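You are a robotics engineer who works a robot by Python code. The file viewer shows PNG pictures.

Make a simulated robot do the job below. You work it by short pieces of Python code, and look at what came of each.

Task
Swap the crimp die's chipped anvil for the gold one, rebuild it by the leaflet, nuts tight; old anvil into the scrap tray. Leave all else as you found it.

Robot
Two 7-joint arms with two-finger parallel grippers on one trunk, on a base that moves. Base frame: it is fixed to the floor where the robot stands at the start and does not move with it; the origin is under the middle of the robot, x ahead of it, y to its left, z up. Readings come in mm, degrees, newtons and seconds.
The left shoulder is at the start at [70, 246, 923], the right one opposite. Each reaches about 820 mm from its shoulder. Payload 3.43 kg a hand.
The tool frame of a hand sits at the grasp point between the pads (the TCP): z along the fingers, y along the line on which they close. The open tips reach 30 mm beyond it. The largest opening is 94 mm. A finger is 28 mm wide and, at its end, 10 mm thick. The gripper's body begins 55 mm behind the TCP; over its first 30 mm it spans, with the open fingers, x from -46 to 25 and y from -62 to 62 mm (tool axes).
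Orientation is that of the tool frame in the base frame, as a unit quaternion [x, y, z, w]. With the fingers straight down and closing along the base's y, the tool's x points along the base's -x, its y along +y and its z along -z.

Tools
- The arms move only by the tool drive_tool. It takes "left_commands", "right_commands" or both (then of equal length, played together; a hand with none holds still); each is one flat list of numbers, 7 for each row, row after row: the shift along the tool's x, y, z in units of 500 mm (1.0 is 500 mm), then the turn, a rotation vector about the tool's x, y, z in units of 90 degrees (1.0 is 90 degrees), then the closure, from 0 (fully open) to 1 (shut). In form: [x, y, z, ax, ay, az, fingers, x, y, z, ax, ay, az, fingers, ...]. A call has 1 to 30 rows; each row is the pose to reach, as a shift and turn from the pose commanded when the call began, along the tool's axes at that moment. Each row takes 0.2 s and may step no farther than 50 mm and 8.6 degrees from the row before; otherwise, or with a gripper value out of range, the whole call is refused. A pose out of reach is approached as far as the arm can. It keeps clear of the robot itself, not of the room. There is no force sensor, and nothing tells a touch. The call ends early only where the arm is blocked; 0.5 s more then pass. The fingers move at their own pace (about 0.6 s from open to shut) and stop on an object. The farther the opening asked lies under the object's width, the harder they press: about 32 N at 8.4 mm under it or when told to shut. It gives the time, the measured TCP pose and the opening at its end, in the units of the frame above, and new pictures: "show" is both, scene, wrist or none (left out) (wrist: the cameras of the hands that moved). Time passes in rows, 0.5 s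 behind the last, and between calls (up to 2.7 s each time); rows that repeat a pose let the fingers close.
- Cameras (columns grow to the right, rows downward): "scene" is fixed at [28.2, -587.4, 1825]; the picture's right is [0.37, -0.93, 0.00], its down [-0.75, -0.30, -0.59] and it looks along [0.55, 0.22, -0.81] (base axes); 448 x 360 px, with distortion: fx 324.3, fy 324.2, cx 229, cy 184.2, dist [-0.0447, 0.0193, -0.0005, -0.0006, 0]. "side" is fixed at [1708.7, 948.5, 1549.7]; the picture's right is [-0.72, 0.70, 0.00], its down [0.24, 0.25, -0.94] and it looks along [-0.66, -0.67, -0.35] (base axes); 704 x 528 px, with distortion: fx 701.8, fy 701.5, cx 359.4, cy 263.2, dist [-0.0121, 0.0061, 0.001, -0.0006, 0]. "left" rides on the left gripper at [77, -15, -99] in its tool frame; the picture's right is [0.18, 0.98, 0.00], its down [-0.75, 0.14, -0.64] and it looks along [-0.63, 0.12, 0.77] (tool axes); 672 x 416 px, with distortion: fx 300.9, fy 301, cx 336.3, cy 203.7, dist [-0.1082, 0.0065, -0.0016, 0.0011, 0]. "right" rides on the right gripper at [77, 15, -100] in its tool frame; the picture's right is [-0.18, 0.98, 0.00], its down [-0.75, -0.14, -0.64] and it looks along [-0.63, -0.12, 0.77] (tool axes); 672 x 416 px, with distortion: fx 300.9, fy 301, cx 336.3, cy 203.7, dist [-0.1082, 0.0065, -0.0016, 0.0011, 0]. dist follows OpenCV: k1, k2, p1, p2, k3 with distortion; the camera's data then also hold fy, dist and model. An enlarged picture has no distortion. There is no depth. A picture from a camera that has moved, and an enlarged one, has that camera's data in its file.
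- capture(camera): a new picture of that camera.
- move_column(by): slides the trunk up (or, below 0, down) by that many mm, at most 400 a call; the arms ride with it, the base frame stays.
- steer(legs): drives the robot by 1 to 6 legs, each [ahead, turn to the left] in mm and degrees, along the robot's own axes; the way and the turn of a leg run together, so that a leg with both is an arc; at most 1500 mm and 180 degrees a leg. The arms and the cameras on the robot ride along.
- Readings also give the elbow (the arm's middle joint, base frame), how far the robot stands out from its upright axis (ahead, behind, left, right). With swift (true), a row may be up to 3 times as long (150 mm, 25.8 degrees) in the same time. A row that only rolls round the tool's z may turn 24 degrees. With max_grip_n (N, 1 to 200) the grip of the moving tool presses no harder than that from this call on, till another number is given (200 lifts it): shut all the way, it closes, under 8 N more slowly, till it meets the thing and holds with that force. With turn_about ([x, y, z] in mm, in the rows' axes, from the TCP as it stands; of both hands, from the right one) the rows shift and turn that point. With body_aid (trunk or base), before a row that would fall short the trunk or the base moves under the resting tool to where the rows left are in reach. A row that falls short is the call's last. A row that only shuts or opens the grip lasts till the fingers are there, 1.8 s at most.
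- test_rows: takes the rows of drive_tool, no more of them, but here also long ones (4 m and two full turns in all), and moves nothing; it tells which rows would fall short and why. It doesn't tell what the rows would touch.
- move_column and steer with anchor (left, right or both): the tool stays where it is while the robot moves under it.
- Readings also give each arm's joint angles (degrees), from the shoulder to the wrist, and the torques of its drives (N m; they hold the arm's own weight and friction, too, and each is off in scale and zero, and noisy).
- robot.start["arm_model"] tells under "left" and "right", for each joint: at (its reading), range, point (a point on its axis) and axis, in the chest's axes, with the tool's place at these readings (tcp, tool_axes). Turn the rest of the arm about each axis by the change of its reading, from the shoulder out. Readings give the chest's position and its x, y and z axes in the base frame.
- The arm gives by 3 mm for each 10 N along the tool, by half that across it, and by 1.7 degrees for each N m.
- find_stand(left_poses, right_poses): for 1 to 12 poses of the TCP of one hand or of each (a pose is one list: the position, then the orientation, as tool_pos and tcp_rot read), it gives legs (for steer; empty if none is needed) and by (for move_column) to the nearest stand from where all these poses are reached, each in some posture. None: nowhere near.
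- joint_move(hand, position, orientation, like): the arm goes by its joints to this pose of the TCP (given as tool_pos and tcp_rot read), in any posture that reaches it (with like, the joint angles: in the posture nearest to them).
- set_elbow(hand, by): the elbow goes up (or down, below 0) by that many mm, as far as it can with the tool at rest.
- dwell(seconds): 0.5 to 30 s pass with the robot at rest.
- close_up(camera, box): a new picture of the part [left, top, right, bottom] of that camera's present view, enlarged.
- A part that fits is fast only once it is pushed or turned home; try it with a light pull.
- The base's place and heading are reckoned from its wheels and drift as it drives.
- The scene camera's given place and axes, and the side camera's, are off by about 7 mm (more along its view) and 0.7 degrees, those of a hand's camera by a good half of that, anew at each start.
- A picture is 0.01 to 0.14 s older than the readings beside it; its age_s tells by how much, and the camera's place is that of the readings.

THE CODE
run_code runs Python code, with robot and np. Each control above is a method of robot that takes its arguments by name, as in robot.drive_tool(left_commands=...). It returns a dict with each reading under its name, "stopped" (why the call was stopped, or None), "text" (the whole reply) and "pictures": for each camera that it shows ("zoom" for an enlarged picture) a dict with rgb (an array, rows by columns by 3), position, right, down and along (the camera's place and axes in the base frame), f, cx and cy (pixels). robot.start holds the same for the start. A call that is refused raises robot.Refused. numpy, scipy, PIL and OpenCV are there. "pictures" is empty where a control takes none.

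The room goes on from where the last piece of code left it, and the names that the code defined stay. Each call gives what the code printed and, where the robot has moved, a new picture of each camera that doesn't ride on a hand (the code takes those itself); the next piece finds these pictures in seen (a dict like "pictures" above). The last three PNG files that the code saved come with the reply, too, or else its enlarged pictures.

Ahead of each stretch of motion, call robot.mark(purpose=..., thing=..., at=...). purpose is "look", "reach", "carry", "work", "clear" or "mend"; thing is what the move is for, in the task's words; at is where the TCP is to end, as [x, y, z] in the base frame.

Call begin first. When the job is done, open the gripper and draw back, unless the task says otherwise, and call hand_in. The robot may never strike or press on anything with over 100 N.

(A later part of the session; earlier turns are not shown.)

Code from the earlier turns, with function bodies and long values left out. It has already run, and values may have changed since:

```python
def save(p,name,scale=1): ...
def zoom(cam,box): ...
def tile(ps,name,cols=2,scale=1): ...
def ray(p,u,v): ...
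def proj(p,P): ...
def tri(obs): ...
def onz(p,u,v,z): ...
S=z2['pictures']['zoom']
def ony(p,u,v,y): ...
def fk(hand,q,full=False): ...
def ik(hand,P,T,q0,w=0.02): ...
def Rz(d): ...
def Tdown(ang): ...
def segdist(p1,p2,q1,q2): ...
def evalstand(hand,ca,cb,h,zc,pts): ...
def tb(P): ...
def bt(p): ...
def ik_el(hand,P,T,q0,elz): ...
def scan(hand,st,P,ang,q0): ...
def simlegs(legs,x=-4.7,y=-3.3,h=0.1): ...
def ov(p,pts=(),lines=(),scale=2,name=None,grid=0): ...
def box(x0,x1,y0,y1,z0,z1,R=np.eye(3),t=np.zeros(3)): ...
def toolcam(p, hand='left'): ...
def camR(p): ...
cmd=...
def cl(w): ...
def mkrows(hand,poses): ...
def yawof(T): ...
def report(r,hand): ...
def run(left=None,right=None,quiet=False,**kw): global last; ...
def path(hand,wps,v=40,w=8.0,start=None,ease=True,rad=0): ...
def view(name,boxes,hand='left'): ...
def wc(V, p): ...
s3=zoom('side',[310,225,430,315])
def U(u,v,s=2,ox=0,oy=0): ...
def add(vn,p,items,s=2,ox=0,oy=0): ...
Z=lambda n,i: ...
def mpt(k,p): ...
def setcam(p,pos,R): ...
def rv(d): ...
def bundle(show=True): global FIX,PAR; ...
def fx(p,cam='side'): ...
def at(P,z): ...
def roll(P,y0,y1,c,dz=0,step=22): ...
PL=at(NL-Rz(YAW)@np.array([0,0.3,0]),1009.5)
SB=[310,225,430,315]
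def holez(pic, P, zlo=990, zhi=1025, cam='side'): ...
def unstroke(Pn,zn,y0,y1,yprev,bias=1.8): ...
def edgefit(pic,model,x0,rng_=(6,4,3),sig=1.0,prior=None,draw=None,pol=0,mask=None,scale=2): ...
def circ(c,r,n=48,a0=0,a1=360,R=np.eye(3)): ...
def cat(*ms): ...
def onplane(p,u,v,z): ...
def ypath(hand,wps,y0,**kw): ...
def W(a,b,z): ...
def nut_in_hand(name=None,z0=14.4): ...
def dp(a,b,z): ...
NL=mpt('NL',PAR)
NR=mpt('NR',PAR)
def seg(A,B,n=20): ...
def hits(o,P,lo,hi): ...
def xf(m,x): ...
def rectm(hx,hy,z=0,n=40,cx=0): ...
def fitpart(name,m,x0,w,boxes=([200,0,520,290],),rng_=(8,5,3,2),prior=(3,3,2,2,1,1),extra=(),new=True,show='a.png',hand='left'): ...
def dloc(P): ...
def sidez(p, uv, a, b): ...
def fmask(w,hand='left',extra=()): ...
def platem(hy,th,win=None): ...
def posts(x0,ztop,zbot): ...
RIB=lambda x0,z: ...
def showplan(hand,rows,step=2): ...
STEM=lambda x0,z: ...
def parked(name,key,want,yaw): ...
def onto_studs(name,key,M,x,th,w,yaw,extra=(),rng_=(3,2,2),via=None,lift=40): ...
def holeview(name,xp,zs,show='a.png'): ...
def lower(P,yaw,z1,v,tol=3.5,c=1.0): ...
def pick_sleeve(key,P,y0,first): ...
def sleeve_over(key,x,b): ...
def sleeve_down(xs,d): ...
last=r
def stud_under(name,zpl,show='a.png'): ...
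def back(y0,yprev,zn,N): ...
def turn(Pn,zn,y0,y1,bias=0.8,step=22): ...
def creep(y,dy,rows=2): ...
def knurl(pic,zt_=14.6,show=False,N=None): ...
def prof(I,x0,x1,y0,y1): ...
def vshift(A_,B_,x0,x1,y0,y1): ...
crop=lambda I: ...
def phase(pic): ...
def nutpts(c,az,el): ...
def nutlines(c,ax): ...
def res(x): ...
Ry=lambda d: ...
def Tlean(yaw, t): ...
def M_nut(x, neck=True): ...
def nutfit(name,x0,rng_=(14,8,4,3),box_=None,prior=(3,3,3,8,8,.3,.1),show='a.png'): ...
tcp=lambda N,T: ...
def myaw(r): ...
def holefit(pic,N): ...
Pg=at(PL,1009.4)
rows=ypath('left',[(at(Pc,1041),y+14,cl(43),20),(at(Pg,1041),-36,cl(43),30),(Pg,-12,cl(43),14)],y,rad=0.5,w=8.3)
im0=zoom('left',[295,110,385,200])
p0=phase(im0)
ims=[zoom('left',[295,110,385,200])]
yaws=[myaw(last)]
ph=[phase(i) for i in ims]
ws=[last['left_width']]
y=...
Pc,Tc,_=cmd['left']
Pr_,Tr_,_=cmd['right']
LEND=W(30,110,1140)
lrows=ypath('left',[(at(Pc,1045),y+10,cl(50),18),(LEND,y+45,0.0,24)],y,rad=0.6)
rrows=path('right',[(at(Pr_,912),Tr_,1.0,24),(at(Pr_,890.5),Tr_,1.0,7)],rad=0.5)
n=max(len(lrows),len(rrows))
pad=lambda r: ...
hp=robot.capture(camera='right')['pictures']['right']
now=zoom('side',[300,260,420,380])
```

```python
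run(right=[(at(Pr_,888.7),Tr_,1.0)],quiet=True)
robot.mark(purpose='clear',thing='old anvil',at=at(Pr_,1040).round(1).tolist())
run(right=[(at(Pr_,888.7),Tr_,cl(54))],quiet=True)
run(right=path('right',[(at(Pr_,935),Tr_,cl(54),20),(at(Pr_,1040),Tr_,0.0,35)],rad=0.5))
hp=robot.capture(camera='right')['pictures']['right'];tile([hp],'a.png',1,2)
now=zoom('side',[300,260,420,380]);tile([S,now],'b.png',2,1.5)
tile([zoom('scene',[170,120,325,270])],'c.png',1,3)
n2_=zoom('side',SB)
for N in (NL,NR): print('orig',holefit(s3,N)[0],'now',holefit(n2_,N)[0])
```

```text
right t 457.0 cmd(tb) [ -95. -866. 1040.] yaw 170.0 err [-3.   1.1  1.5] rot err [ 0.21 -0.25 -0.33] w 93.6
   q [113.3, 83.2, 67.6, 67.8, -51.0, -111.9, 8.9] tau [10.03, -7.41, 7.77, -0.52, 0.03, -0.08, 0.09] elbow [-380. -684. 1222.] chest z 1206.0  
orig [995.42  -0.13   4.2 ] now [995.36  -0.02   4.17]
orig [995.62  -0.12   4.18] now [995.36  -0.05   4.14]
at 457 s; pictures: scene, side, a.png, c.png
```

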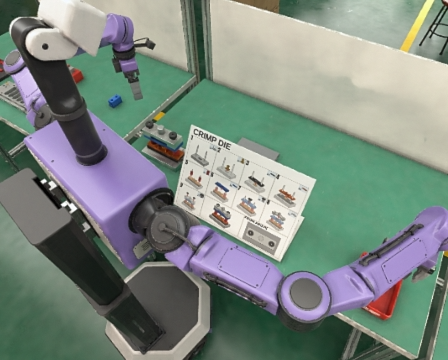

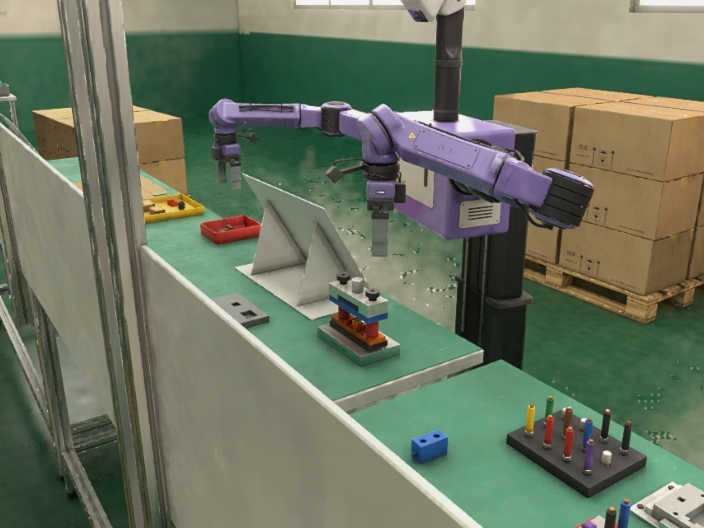

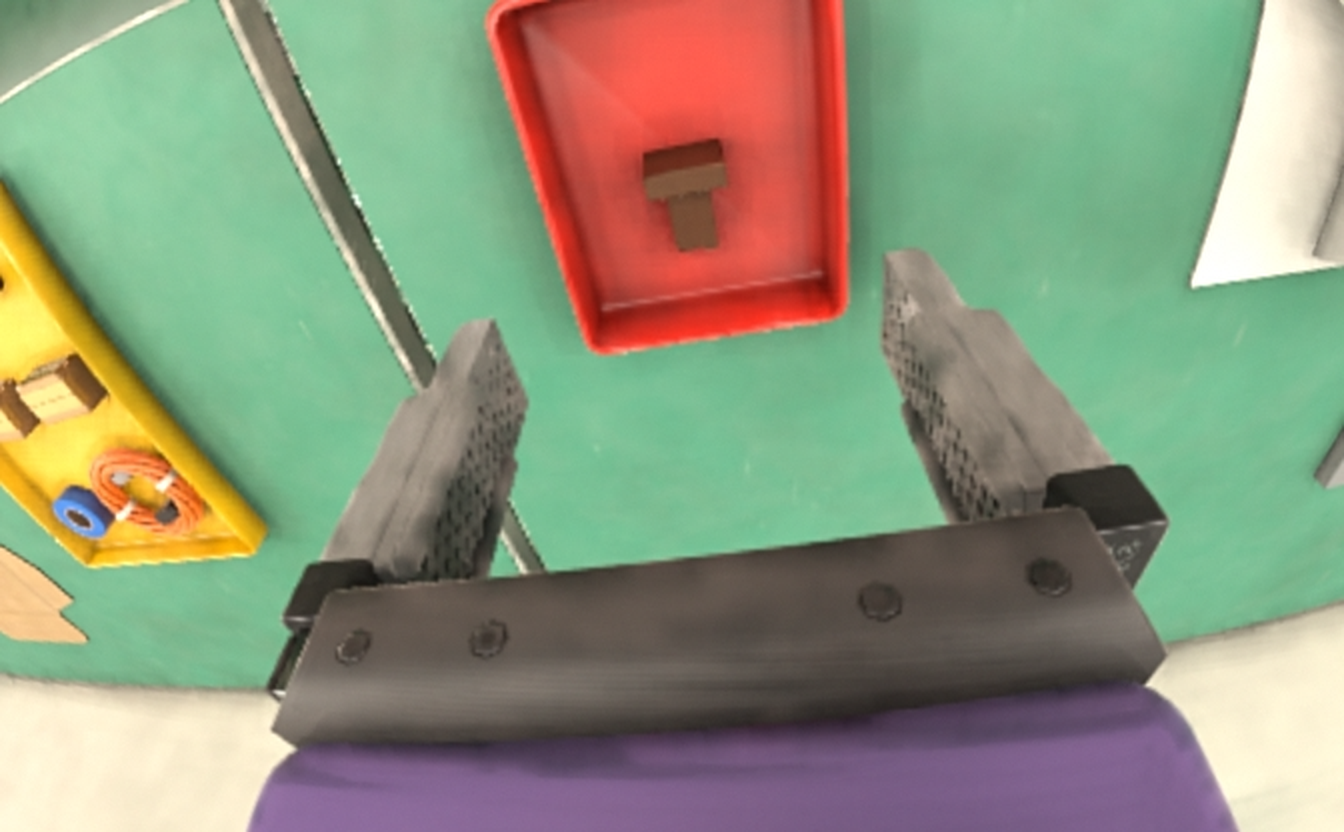

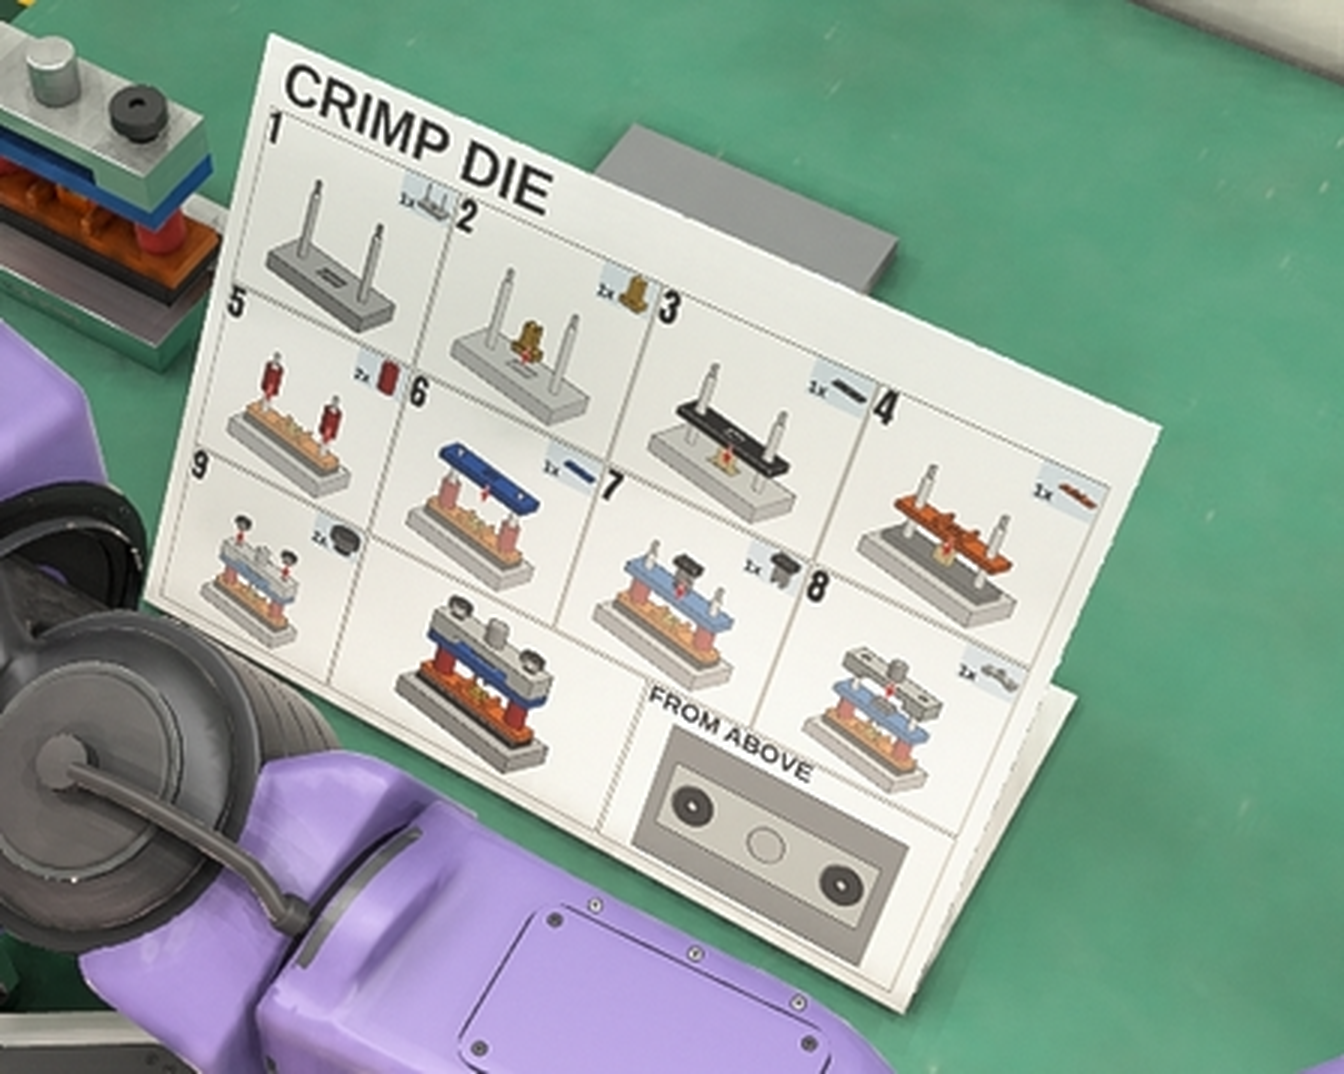

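```python
now=zoom('side',[300,260,420,380]);print(np.shape(S['rgb']),np.shape(now['rgb']))
tile([S,now],'d.png',2,1.2)
st=robot.start['pictures'];sd=robot.capture(camera='side')['pictures']['side'];sc=robot.capture(camera='scene')['pictures']['scene']
tile([st['side'],sd],'e.png',2,1.2)
tile([st['scene'],sc],'f.png',2,1.8)
```

```text
(525, 704, 3) (525, 704, 3)
at 457 s; pictures: d.png, e.png, f.png
```

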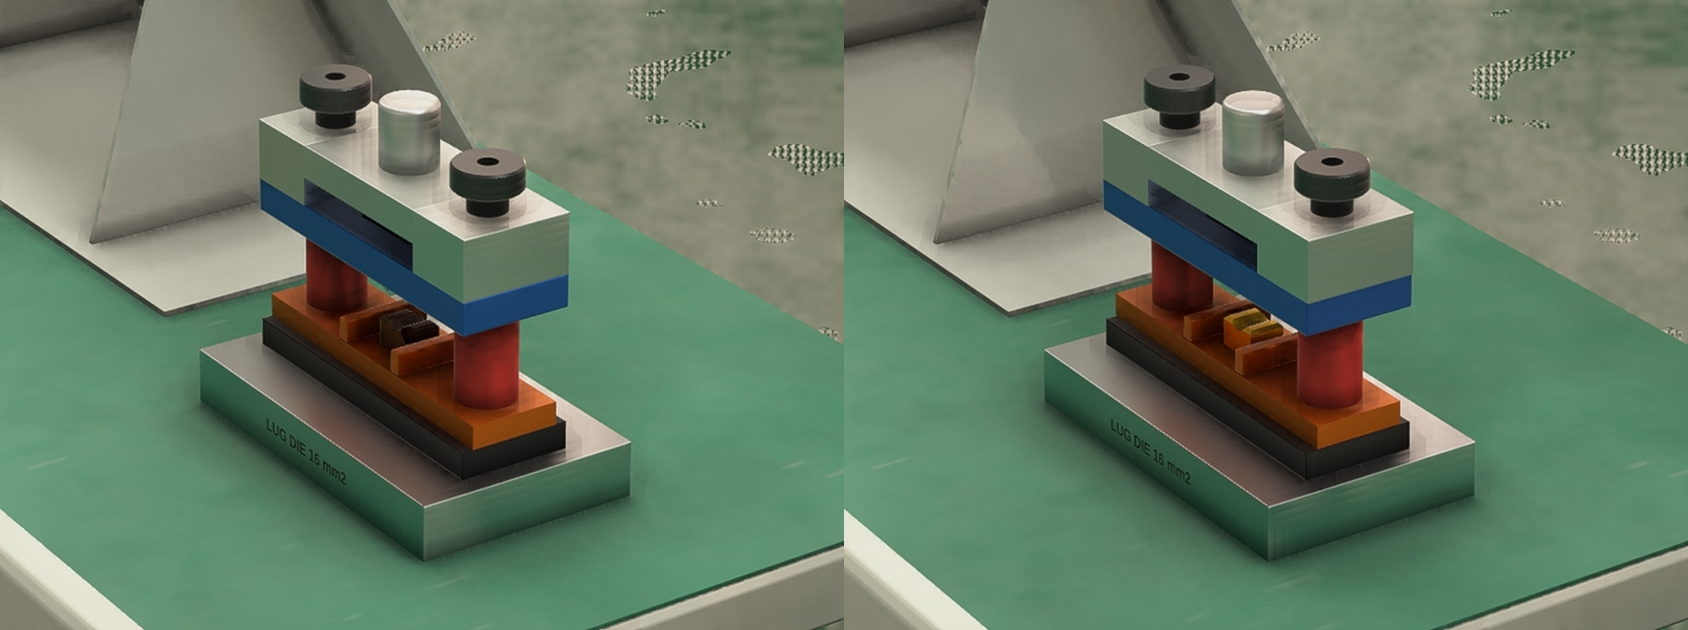

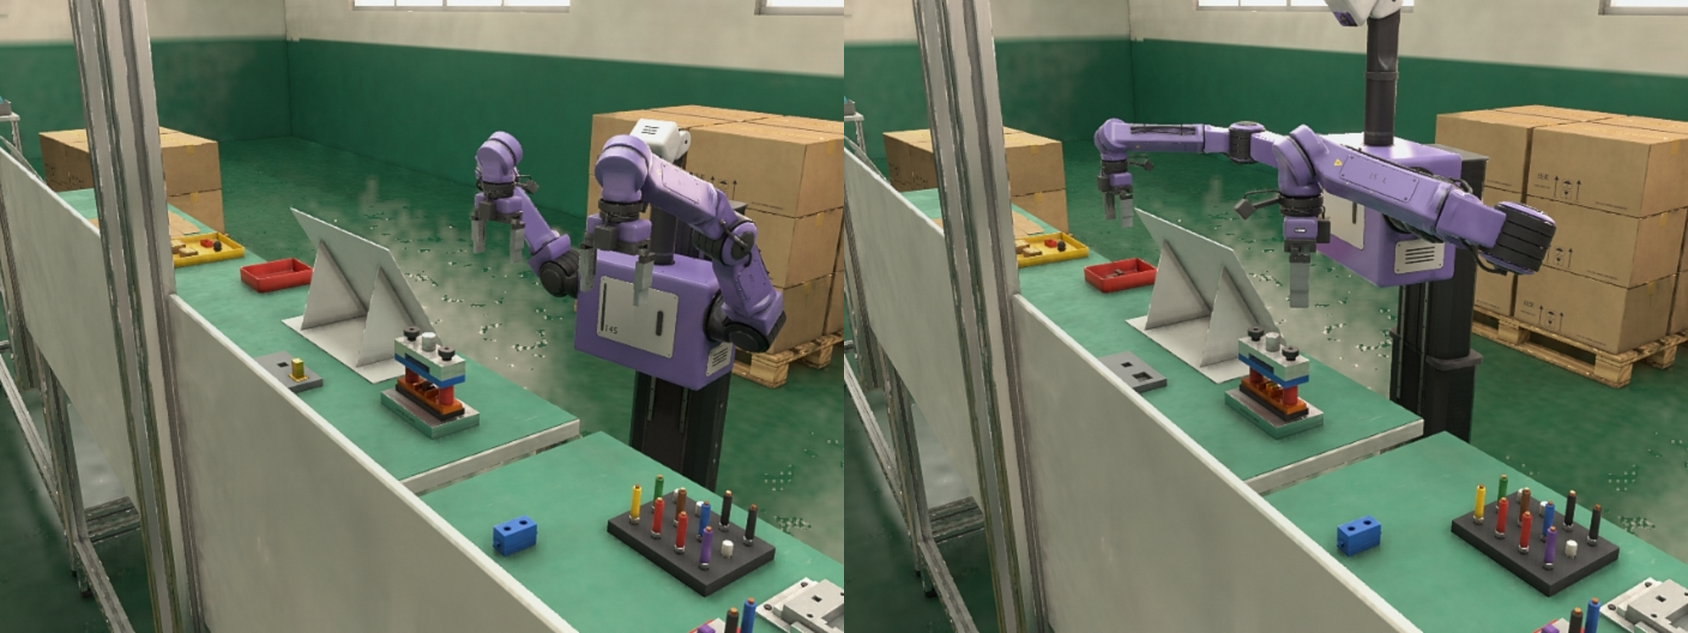

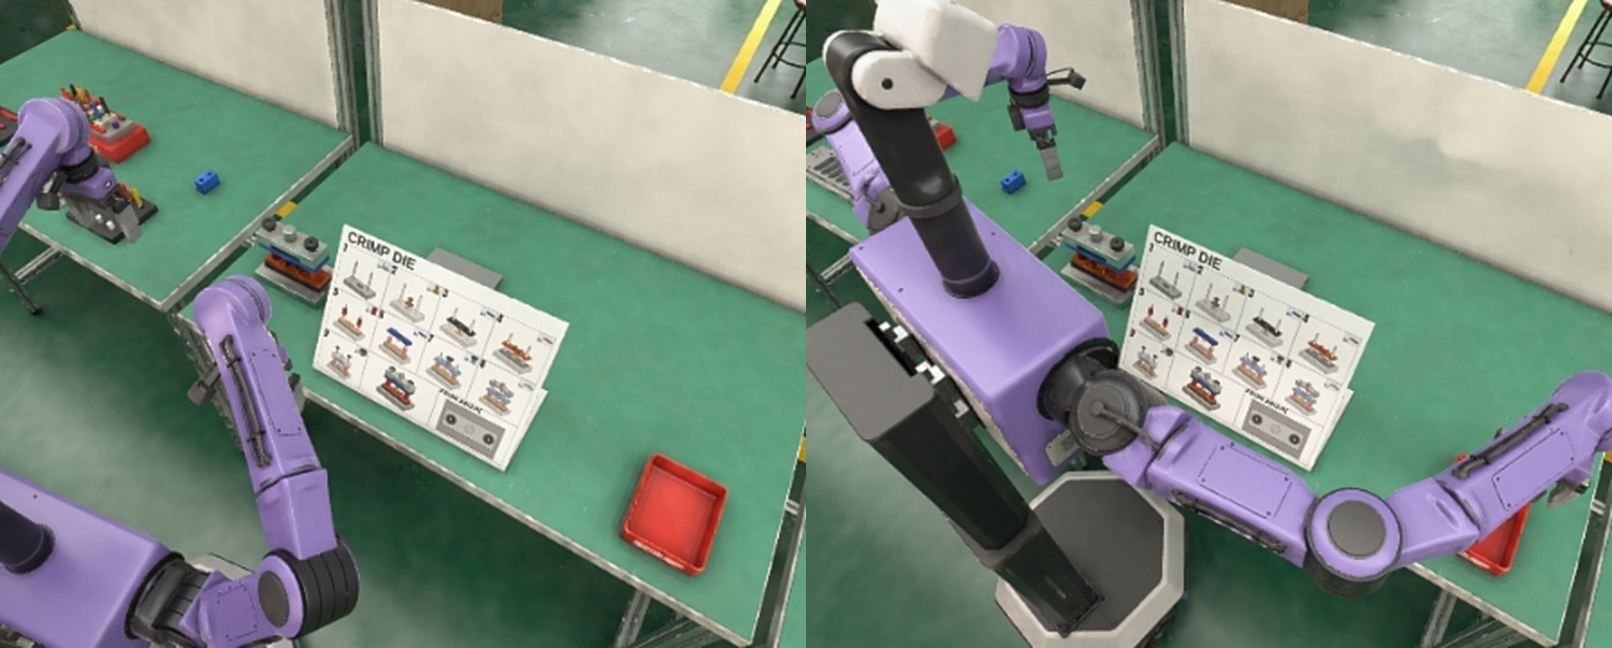

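Request:
hand_in()

```text
Handed in.
```

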